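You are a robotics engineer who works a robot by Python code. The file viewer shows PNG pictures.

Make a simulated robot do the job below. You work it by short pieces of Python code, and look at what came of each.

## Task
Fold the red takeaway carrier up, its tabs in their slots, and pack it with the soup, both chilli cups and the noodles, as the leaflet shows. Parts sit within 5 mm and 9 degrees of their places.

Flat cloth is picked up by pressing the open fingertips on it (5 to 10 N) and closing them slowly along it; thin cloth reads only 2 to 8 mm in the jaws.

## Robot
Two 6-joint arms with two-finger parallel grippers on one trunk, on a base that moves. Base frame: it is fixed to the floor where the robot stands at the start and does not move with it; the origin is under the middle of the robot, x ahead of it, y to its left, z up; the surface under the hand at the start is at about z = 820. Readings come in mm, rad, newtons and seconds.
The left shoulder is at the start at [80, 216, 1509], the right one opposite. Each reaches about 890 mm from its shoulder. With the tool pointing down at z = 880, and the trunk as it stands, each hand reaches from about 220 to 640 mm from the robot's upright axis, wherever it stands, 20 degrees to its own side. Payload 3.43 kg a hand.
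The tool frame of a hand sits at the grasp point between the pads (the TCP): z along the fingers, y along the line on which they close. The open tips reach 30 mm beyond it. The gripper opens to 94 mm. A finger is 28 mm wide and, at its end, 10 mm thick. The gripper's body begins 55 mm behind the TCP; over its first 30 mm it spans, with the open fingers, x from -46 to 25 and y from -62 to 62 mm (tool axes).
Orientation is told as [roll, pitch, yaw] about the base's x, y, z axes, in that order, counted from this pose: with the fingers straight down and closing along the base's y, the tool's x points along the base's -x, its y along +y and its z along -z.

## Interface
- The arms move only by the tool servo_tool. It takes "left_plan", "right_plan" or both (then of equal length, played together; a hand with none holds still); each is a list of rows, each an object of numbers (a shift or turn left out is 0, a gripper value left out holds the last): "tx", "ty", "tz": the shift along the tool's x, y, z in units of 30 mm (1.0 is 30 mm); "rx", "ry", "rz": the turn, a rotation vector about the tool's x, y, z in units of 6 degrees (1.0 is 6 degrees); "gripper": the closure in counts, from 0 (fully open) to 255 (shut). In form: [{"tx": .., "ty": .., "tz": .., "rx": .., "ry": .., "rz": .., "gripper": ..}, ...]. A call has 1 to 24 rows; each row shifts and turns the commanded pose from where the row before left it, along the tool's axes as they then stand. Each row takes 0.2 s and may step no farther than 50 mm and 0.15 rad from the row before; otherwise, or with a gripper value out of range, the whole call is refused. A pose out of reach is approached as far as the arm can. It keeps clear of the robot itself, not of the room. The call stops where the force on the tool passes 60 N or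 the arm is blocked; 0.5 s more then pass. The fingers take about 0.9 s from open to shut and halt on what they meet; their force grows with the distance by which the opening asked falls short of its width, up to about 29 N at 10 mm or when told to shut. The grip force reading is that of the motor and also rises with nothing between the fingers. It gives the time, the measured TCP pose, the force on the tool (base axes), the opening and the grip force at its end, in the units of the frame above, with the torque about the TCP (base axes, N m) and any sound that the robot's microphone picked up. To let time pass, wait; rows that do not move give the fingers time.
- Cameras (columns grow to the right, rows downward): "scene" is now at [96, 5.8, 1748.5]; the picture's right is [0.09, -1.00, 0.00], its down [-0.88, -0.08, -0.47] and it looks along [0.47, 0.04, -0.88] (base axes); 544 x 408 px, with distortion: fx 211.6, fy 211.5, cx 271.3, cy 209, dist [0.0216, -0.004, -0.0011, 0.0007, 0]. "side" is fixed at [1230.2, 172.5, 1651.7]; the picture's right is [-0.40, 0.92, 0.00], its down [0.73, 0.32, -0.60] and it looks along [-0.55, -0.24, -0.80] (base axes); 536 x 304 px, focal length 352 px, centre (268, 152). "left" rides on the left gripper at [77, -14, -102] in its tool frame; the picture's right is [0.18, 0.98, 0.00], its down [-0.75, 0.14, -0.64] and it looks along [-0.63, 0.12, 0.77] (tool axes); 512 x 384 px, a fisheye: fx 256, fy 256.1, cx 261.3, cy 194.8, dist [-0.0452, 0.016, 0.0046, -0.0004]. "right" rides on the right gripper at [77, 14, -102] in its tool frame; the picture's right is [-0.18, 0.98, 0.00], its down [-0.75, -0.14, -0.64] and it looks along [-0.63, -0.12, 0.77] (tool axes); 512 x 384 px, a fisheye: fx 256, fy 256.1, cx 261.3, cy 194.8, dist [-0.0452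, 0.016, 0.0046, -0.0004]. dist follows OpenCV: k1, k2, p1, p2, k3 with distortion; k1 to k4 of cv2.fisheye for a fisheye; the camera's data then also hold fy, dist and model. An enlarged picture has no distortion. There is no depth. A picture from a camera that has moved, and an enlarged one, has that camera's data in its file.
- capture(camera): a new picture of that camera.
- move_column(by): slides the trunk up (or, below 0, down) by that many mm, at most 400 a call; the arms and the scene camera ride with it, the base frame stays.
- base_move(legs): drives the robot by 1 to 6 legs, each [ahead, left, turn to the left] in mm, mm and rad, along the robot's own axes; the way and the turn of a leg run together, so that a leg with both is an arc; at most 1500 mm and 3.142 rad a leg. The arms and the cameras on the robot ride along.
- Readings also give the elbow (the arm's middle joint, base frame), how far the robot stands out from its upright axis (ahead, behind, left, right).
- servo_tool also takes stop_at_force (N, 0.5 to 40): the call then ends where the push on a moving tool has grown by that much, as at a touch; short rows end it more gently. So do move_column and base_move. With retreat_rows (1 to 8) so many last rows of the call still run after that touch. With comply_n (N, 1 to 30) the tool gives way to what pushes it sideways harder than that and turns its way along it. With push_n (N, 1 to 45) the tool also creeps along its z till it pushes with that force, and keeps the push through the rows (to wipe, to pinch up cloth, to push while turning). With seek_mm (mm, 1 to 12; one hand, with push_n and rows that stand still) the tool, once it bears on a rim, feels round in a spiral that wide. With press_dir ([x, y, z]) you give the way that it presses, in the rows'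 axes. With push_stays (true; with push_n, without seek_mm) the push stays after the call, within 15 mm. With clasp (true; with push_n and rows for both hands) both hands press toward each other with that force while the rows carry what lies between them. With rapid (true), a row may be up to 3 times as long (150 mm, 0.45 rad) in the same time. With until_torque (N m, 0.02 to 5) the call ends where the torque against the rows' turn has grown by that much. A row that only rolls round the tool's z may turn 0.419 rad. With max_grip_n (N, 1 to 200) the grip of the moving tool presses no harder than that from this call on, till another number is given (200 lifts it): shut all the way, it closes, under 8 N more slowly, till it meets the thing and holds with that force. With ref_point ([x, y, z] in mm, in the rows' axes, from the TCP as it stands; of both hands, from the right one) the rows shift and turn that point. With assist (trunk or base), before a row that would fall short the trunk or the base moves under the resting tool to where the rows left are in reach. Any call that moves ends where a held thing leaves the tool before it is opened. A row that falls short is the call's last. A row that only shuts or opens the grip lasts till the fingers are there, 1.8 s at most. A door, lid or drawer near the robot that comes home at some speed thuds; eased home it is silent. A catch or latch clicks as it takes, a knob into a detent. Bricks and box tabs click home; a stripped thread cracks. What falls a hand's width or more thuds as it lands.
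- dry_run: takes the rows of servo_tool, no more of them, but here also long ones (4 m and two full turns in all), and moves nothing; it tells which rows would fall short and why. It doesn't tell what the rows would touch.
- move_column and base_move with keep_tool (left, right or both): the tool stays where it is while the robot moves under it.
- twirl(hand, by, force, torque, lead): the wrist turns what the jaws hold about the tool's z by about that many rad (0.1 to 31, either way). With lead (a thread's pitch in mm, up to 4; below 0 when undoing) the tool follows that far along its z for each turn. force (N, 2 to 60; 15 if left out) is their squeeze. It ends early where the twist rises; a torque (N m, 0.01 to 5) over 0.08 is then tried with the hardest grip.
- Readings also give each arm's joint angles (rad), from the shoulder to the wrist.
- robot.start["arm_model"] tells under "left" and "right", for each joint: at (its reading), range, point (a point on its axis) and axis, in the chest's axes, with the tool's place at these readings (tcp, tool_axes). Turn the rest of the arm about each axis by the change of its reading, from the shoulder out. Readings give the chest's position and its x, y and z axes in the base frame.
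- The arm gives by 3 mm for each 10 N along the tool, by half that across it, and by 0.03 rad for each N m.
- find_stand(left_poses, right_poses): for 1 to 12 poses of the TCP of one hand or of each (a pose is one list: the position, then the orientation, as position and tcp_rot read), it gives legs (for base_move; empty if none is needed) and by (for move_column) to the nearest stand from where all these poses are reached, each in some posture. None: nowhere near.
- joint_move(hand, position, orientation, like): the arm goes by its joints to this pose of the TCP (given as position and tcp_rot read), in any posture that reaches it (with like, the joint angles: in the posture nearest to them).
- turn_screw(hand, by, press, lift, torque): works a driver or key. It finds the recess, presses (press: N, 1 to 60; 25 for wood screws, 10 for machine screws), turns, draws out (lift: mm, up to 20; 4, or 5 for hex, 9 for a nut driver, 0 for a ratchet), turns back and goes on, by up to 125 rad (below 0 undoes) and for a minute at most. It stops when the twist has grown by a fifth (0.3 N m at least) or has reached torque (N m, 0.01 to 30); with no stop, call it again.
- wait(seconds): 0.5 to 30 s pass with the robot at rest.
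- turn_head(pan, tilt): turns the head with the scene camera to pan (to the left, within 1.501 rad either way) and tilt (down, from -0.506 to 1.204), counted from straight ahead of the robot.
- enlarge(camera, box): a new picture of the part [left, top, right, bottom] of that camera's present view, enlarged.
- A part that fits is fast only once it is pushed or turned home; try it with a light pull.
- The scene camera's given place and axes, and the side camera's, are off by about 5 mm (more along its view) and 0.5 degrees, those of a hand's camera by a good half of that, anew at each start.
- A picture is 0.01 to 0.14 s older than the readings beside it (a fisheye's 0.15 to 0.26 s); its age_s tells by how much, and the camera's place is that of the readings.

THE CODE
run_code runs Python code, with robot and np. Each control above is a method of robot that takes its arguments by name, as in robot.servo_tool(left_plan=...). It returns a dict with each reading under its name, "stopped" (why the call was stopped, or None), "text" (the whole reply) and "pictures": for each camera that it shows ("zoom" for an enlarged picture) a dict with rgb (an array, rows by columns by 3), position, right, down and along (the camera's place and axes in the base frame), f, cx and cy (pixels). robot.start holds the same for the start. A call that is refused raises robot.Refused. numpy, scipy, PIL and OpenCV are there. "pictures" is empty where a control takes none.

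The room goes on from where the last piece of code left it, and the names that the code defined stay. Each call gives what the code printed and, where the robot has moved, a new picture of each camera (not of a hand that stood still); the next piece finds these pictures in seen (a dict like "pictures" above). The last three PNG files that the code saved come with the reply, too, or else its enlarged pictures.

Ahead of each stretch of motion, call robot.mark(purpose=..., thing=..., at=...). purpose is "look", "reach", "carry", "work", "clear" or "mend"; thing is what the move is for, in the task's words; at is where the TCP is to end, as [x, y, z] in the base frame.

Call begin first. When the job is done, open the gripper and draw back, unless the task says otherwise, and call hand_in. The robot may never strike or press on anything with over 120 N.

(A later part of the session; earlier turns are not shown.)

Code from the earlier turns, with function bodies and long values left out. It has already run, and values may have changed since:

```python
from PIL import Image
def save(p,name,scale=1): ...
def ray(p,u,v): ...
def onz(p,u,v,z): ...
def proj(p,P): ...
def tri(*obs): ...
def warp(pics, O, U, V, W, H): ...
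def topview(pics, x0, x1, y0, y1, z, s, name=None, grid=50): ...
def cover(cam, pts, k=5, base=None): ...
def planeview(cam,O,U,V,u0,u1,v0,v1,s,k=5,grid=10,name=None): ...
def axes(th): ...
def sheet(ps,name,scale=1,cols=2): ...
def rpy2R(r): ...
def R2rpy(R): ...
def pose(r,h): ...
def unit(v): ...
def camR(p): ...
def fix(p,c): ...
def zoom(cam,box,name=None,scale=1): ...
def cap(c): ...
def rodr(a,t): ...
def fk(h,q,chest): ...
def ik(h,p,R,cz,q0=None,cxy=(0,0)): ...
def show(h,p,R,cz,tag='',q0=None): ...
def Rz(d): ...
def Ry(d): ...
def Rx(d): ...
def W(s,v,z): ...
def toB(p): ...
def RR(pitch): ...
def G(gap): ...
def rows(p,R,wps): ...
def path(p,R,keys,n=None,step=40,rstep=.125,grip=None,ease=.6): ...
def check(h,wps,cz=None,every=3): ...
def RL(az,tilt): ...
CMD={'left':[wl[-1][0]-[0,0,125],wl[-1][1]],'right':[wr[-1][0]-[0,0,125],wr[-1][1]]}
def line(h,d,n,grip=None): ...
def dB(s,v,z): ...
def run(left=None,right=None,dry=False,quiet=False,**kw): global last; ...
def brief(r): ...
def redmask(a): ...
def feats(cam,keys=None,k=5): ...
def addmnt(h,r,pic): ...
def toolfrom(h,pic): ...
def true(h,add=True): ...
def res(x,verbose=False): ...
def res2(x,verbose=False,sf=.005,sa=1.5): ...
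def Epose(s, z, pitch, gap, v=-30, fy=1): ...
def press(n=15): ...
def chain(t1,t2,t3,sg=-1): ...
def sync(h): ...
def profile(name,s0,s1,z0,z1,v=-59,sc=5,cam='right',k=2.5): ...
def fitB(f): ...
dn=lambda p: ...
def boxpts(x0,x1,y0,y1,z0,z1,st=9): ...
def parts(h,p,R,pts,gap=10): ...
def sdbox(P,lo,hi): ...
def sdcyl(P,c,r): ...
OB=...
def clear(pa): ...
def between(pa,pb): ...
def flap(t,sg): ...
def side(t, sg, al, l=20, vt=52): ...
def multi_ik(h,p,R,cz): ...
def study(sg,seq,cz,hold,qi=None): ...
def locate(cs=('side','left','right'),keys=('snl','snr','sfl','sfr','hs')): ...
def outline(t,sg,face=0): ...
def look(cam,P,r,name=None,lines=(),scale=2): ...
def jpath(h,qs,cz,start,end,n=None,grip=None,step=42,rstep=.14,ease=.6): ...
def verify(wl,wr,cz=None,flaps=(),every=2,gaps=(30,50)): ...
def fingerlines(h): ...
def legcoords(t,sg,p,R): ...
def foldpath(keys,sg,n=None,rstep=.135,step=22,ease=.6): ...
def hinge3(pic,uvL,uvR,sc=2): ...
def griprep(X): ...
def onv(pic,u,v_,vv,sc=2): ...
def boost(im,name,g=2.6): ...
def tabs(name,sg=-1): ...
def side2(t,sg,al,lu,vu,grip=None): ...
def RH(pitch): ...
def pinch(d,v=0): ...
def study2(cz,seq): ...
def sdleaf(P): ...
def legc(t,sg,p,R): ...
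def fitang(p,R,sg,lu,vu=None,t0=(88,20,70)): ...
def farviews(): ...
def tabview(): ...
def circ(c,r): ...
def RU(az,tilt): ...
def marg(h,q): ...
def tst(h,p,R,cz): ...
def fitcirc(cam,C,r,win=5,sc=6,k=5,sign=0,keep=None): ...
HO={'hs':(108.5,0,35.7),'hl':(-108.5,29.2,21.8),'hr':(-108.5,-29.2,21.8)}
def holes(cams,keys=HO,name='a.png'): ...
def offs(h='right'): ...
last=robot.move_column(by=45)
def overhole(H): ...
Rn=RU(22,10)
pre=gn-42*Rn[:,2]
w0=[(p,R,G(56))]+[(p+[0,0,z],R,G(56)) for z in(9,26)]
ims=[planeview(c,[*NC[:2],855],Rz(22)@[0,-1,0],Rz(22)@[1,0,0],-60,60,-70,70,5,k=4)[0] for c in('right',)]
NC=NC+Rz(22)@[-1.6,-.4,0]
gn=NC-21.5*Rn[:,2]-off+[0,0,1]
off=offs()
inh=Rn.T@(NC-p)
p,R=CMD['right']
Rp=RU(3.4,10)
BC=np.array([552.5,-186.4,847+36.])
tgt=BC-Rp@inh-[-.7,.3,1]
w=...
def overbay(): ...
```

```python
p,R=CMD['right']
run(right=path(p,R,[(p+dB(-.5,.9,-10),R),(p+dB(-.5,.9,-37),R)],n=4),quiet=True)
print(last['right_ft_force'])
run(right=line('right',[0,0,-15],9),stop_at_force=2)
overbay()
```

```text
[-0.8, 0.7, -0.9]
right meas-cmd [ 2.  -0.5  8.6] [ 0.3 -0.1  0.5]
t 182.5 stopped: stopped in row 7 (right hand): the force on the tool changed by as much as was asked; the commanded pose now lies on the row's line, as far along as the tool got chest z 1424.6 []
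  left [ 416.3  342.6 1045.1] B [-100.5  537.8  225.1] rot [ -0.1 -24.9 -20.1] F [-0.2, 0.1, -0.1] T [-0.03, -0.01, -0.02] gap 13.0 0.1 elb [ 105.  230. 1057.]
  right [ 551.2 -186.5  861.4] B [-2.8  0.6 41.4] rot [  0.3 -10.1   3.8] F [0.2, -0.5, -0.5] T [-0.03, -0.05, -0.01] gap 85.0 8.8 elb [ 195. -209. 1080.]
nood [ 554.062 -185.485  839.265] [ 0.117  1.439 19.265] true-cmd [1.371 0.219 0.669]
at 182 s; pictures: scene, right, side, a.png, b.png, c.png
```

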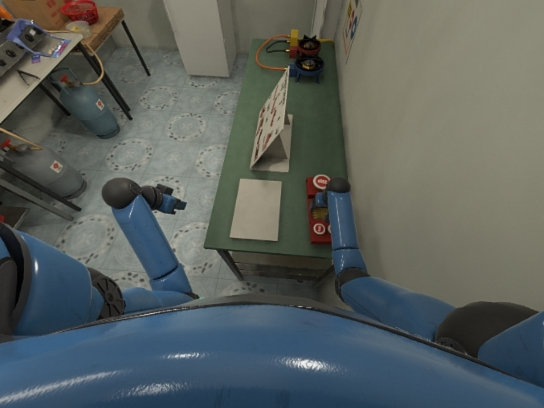

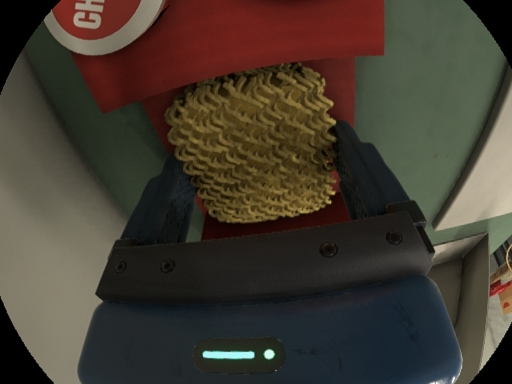

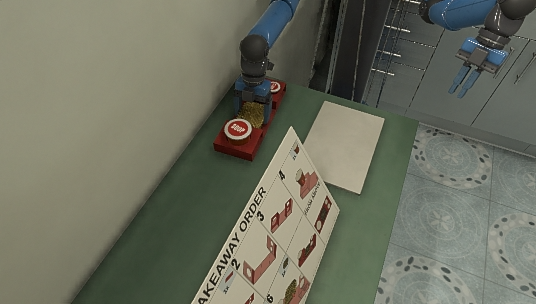

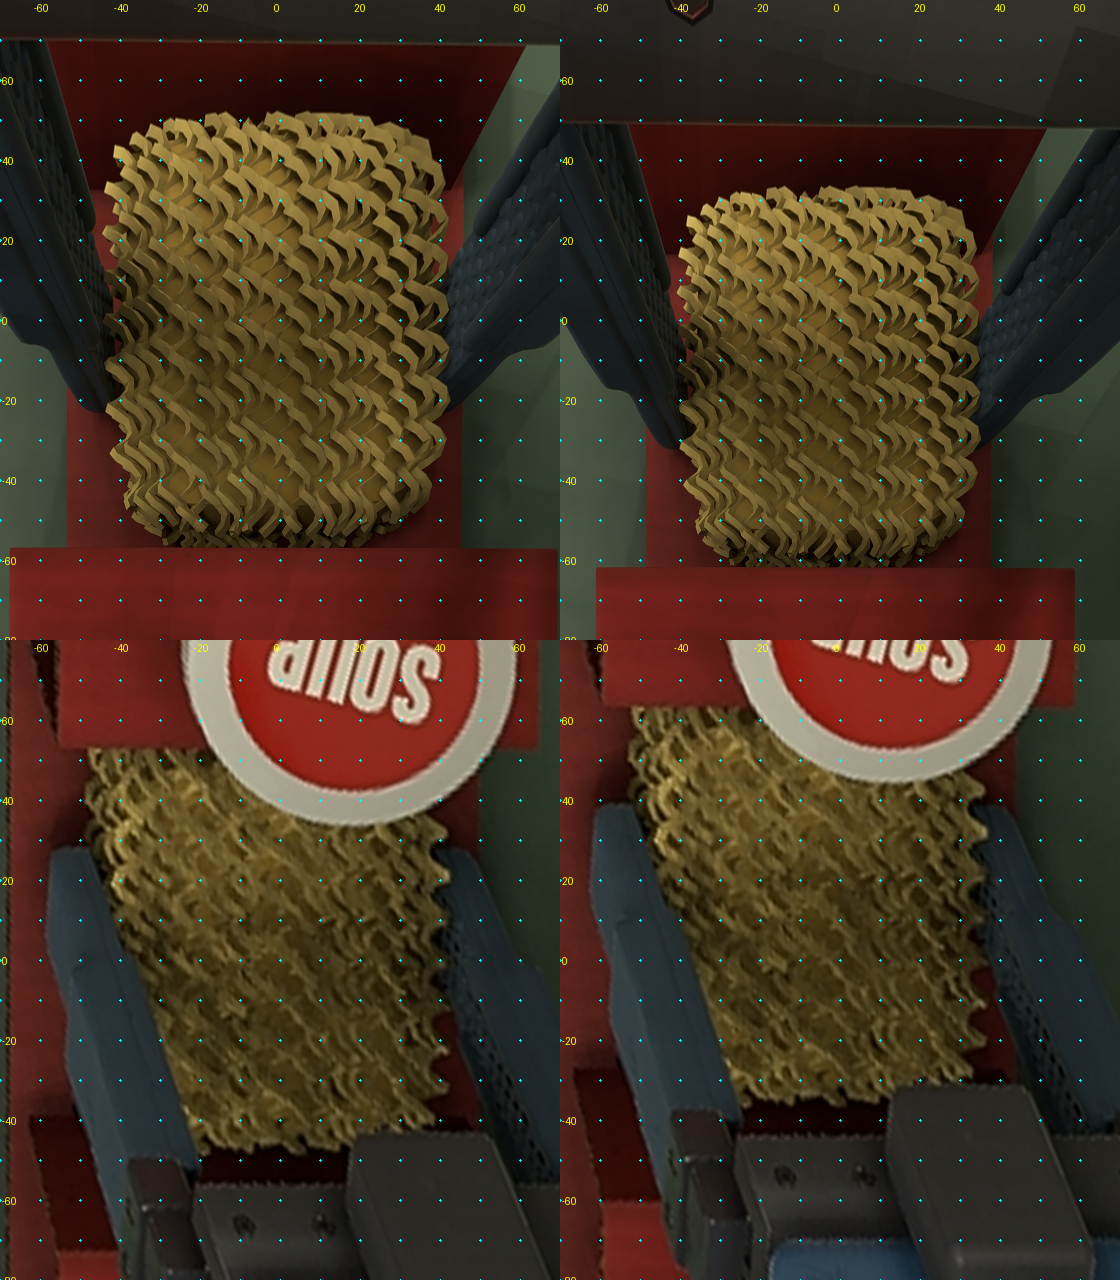

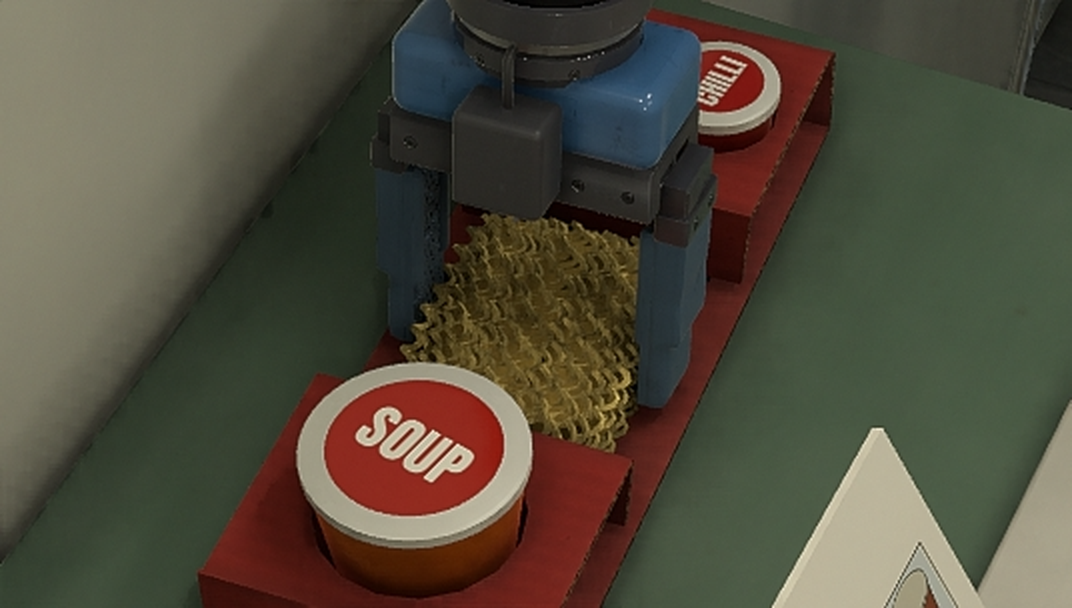

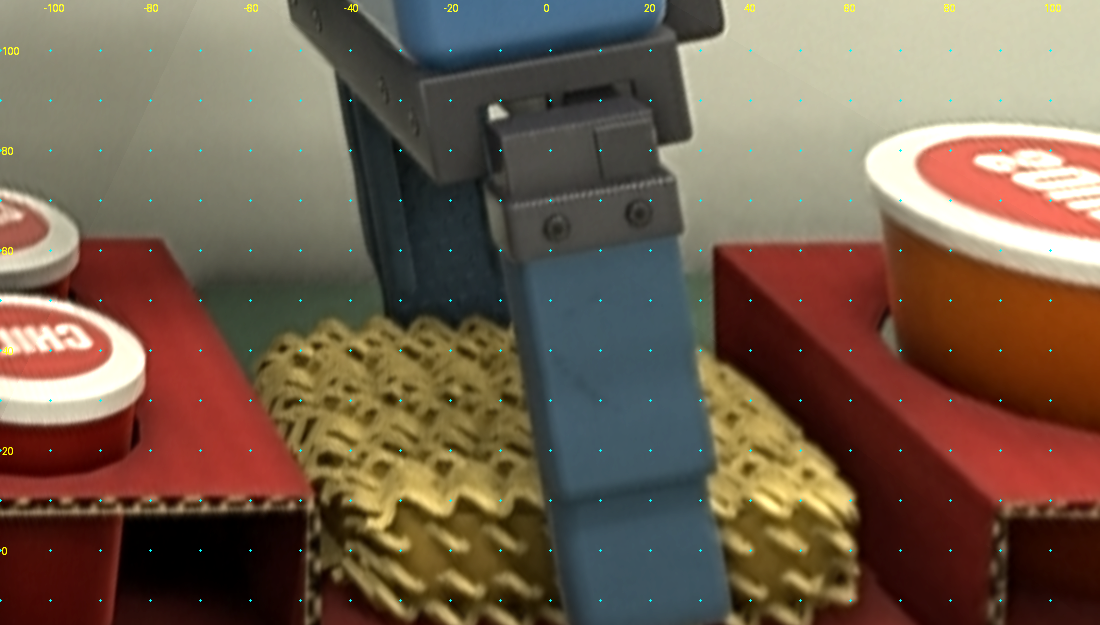

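```python
p,R=CMD['right'];p=p-[0,0,1.2];pe=np.array([490,-30,1020.])
w=path(p,R,[(p+[0,0,45],R),(p+[-8,15,100],RU(6,13)),(pe,RU(20,25))],n=10,grip=0,ease=.45)
verify(None,w,every=3,gaps=(13,94));run(right=w,dry=True)
robot.mark(purpose='clear',thing='noodles and the packed carrier',at=[float(x) for x in pe])
run(right=[(p,R,None),(p,R,0)]);assert last['right_finger_gap']>92
run(right=w)
look('side',W(0,0,25),150,'a.png')
look('scene',W(0,0,25),170,'b.png')
ims=[planeview('scene',W(0,0,z),dB(0,-1,0),dB(1,0,0),-70,70,-80,80,4,k=6)[0] for z in(25,40.2)]
Image.fromarray(np.hstack([np.array(i) for i in ims])).save('c.png')
```

```text
0  r e0 [-0.06  0.22  1.46 -0.   -1.5   0.  ] [ 549. -186.  874.] (56, 'upper', 'wall') (319, 'upper', 'upper')
3  r e0 [-0.1   0.2   1.75  0.   -1.72 -0.01] [ 541. -171.  960.] (56, 'upper', 'wall') (318, 'upper', 'upper')
6  r e0 [-0.23  0.14  1.95  0.01 -1.75 -0.01] [ 518. -112. 1005.] (58, 'upper', 'wall') (316, 'upper', 'upper')
9  r e0 [-0.44  0.11  2.02 -0.04 -1.7   0.08] [ 490.  -30. 1020.] (59, 'upper', 'wall') (277, 'body', 'body')
every row is in reach
right meas-cmd [ 0.   0.  -0.4] [0.3 0.  0.5]
t 183.1 stopped: None chest z 1424.6 []
  left [ 416.2  342.8 1045.1] B [-100.6  538.1  225.1] rot [ -0.1 -24.9 -20.1] F [0.7, 0.0, -0.3] T [0.0, -0.03, -0.01] gap 13.0 0.0 elb [ 105.  230. 1057.]
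  right [ 549.2 -186.   859.8] B [-4.8  1.3 39.8] rot [  0.3 -10.    3.8] F [-0.6, 0.5, -0.5] T [0.0, -0.01, -0.02] gap 94.0 0.0 elb [ 193. -206. 1079.]
right meas-cmd [-0.8 -0.1  0.6] [-0.1 -0.1  0.2]
t 185.6 stopped: None chest z 1424.6 []
  left [ 416.1  342.8 1045.2] B [-100.7  538.1  225.2] rot [ -0.1 -24.9 -20.1] F [0.8, 0.2, -0.7] T [-0.02, 0.0, 0.01] gap 13.0 0.1 elb [ 105.  230. 1057.]
  right [ 489.2  -30.1 1020.6] B [-53.7 161.  200.6] rot [ -0.1 -25.1  20.2] F [-0.4, 0.3, 0.6] T [0.0, -0.02, -0.02] gap 94.0 0.0 elb [ 151. -183. 1065.]
at 186 s; pictures: scene, right, side, a.png, b.png, c.png
```

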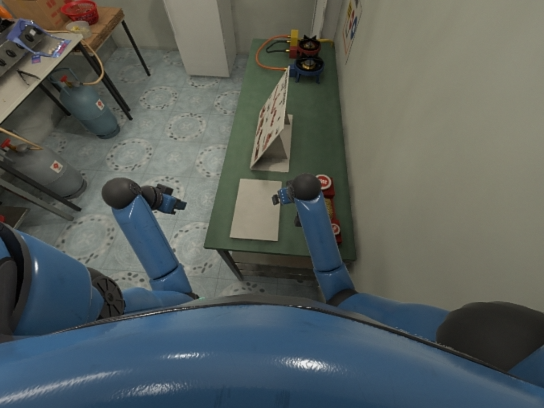

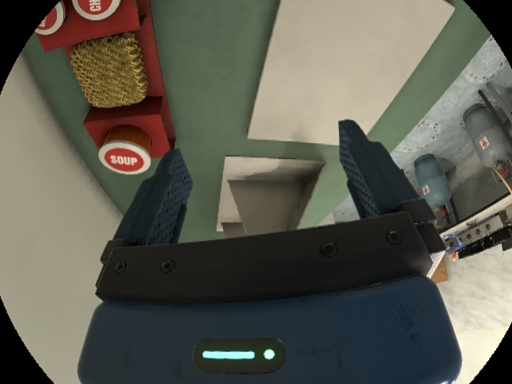

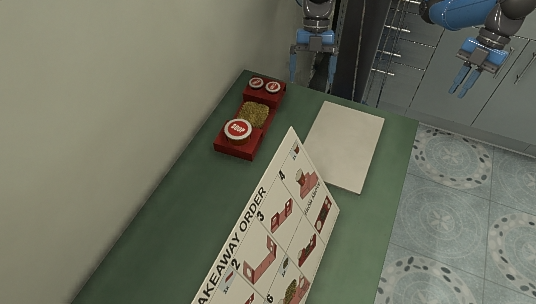

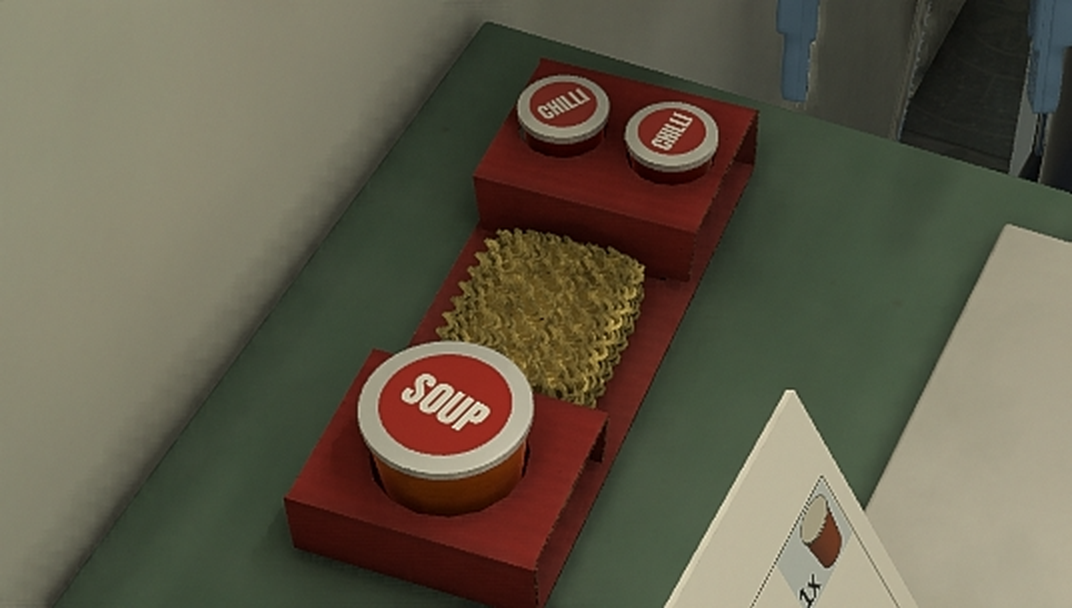

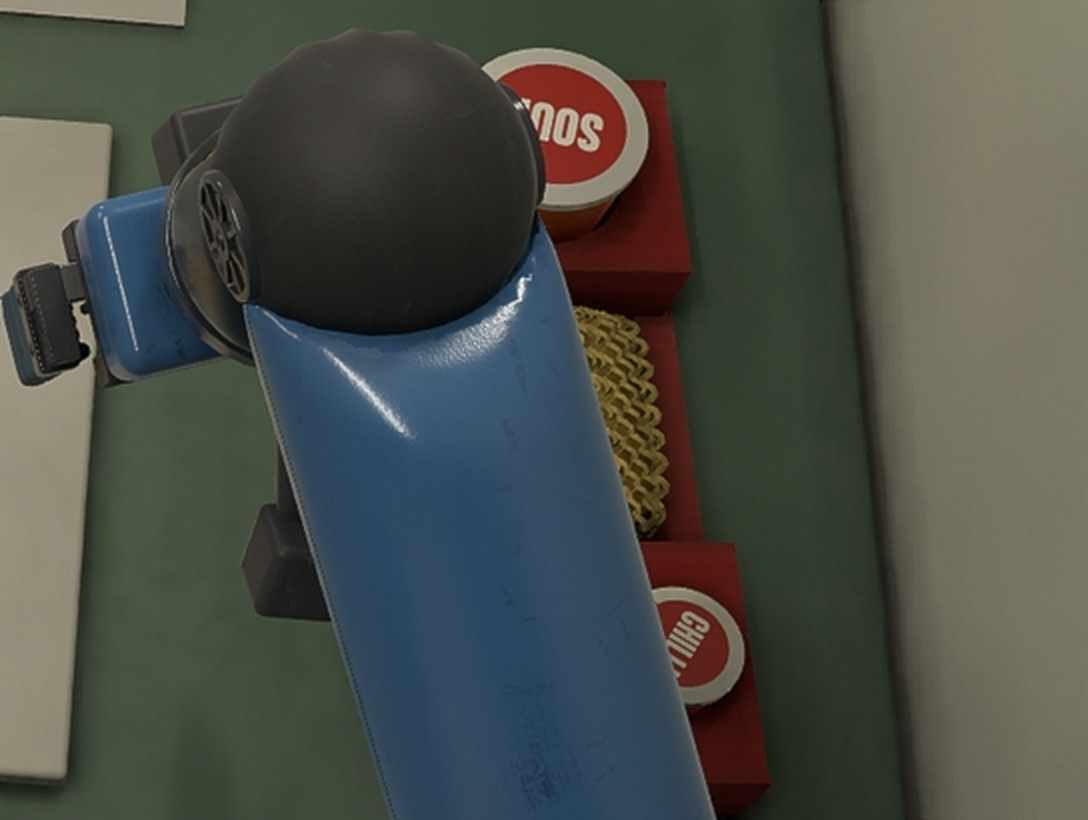

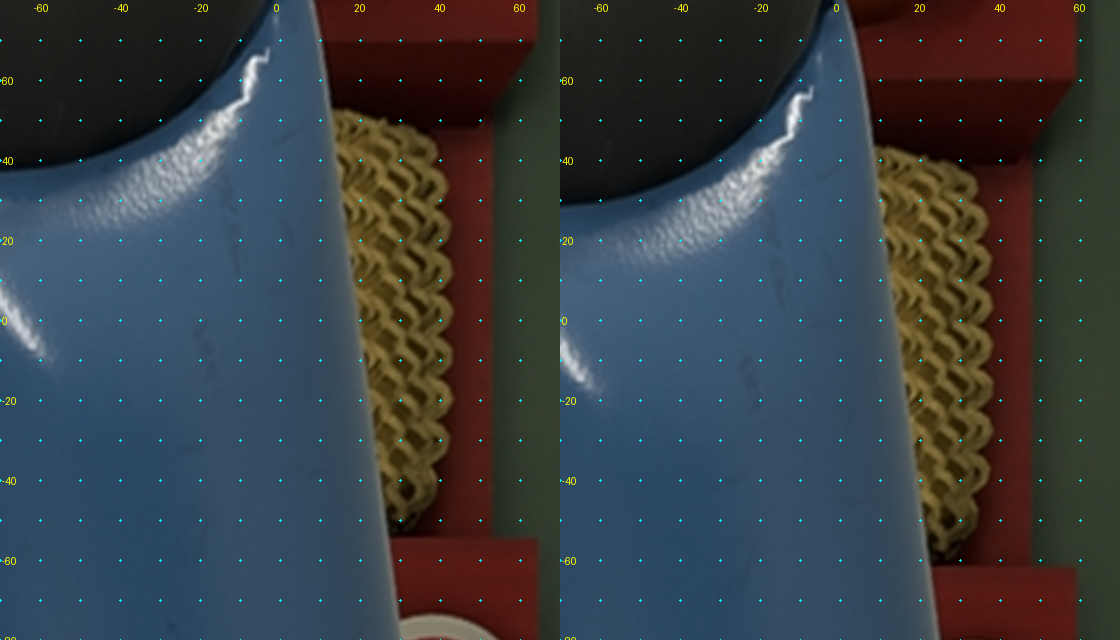

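```python
ims=[planeview('right',W(0,0,z),dB(0,-1,0),dB(1,0,0),-70,70,-80,80,4,k=6)[0] for z in(25.5,40.2)]
Image.fromarray(np.hstack([np.array(i) for i in ims])).save('a.png')
for n,z,r in(('hs',73.5,29.7),('hl',55.5,17.2),('hr',55.5,17.2)):
    s,v,_=HO[n];c=fitcirc('side',W(s,v,z),r,win=4,sign=1)[0]
    hole={'hs':[664.6,-178.8],'hl':[444,-164.7],'hr':[447.9,-222.9]}[n];print(n,'lid - hole',(c[:2]-hole).round(1))
boost(profile(None,-180,200,-15,100,v=59,sc=3.5,cam='left',k=5),'b.png',1.5)
zoom('side',[215,135,365,304],'c.png',2)
```

```text
hs lid - hole [-1.2 -0.2]
hl lid - hole [-0.6 -0. ]
hr lid - hole [-0.9 -0.1]
at 186 s; pictures: a.png, b.png, c.png
```

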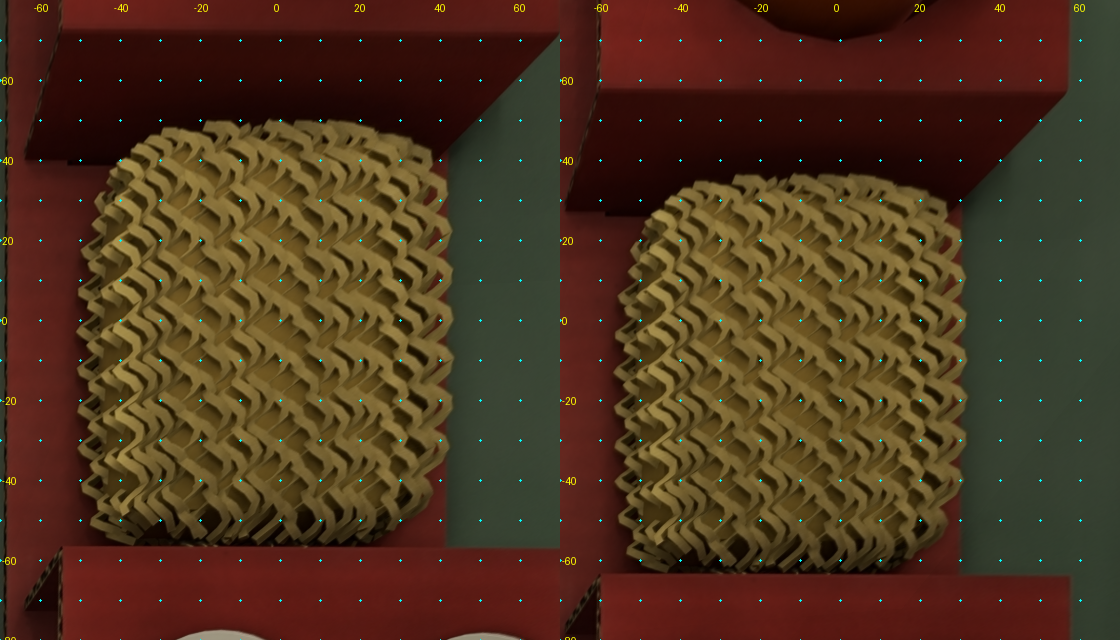

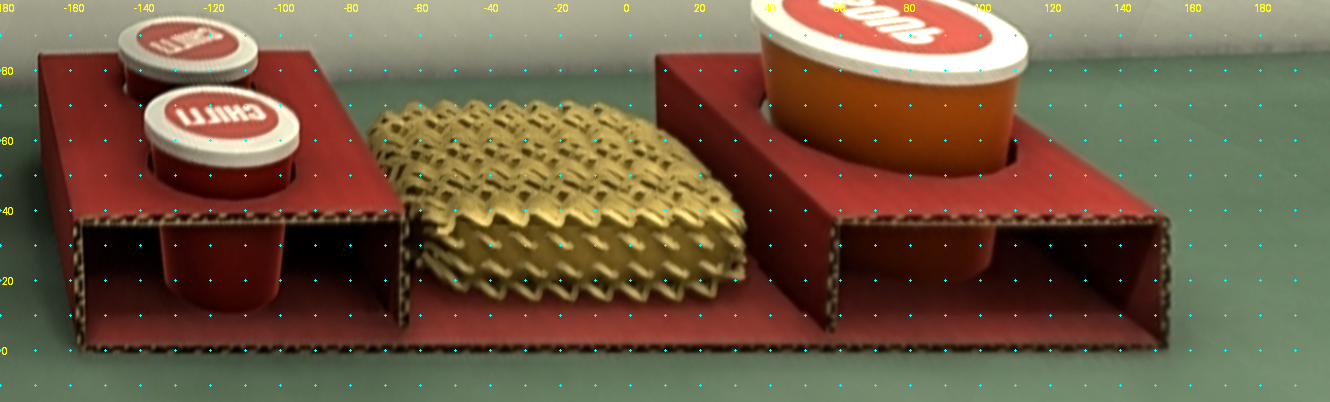

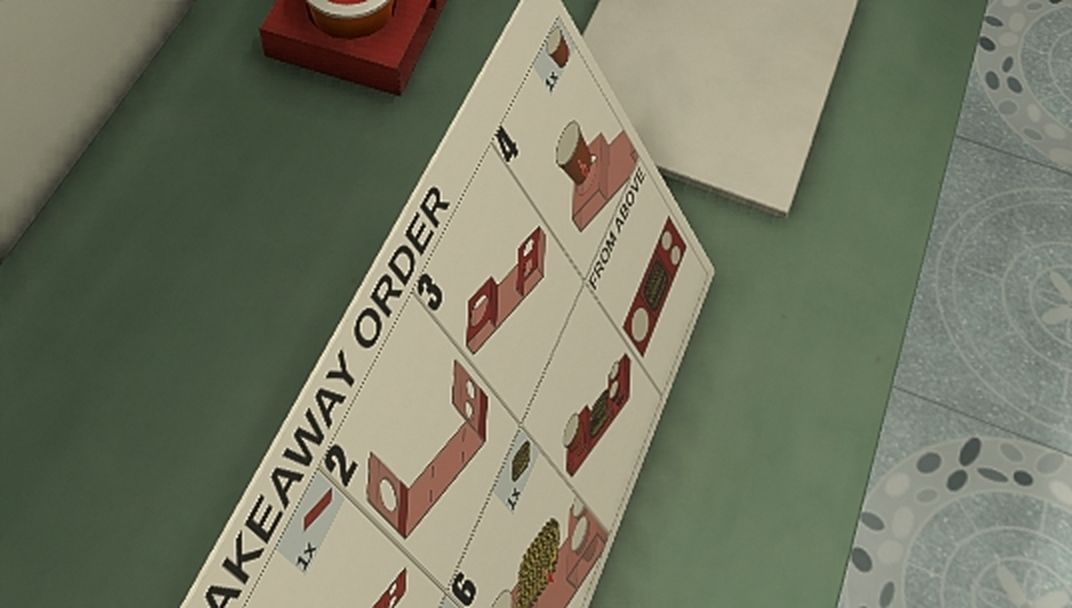

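```python
robot.mark(purpose='clear',thing='packed takeaway carrier',at=[float(x) for x in last['left_position']])
last=robot.servo_tool(left_plan=[{'gripper':0}]);brief(last)
look('side',W(0,0,25),160,'a.png')
```

```text
t 186.7 stopped: None chest z 1424.6 []
  left [ 416.7  342.9 1045.1] B [-100.1  538.1  225.1] rot [ -0.2 -24.9 -20.1] F [0.0, 0.0, 0.5] T [0.0, 0.01, 0.02] gap 93.8 0.1 elb [ 105.  230. 1057.]
  right [ 489.4  -29.9 1020.2] B [-53.5 161.2 200.2] rot [  0.  -25.1  20.1] F [0.4, -0.5, -0.3] T [0.01, 0.01, 0.0] gap 94.0 0.0 elb [ 151. -183. 1065.]
at 187 s; pictures: scene, left, side, a.png
```

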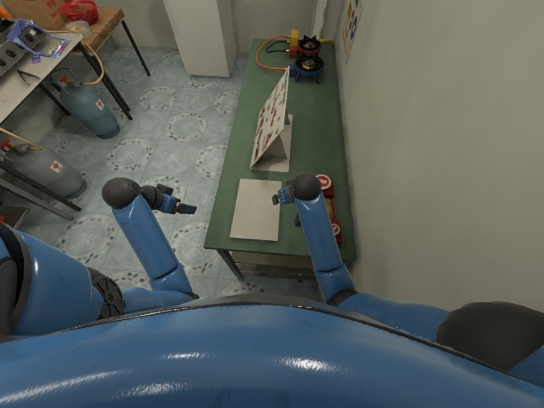

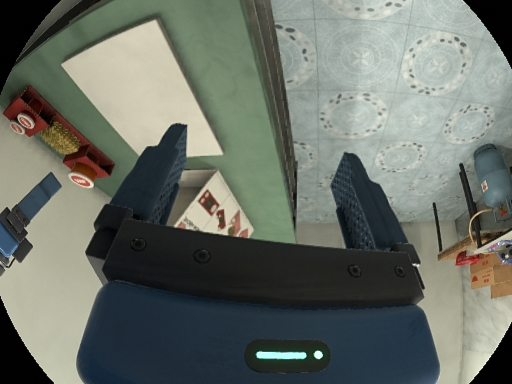

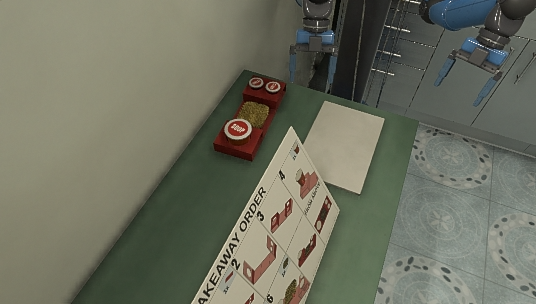

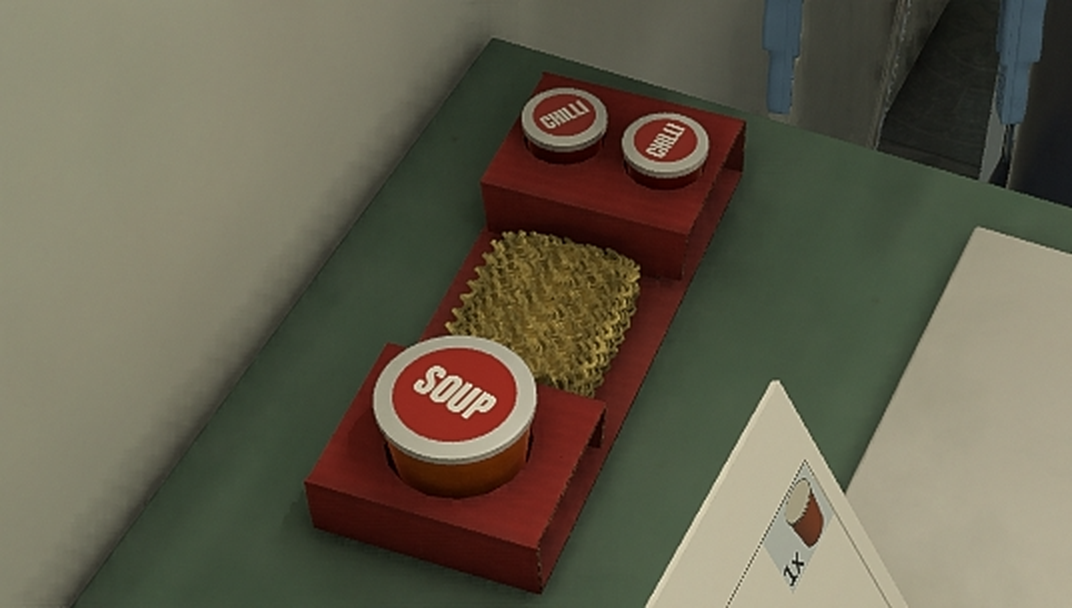

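Request:
hand_in()

```text
Handed in.
```

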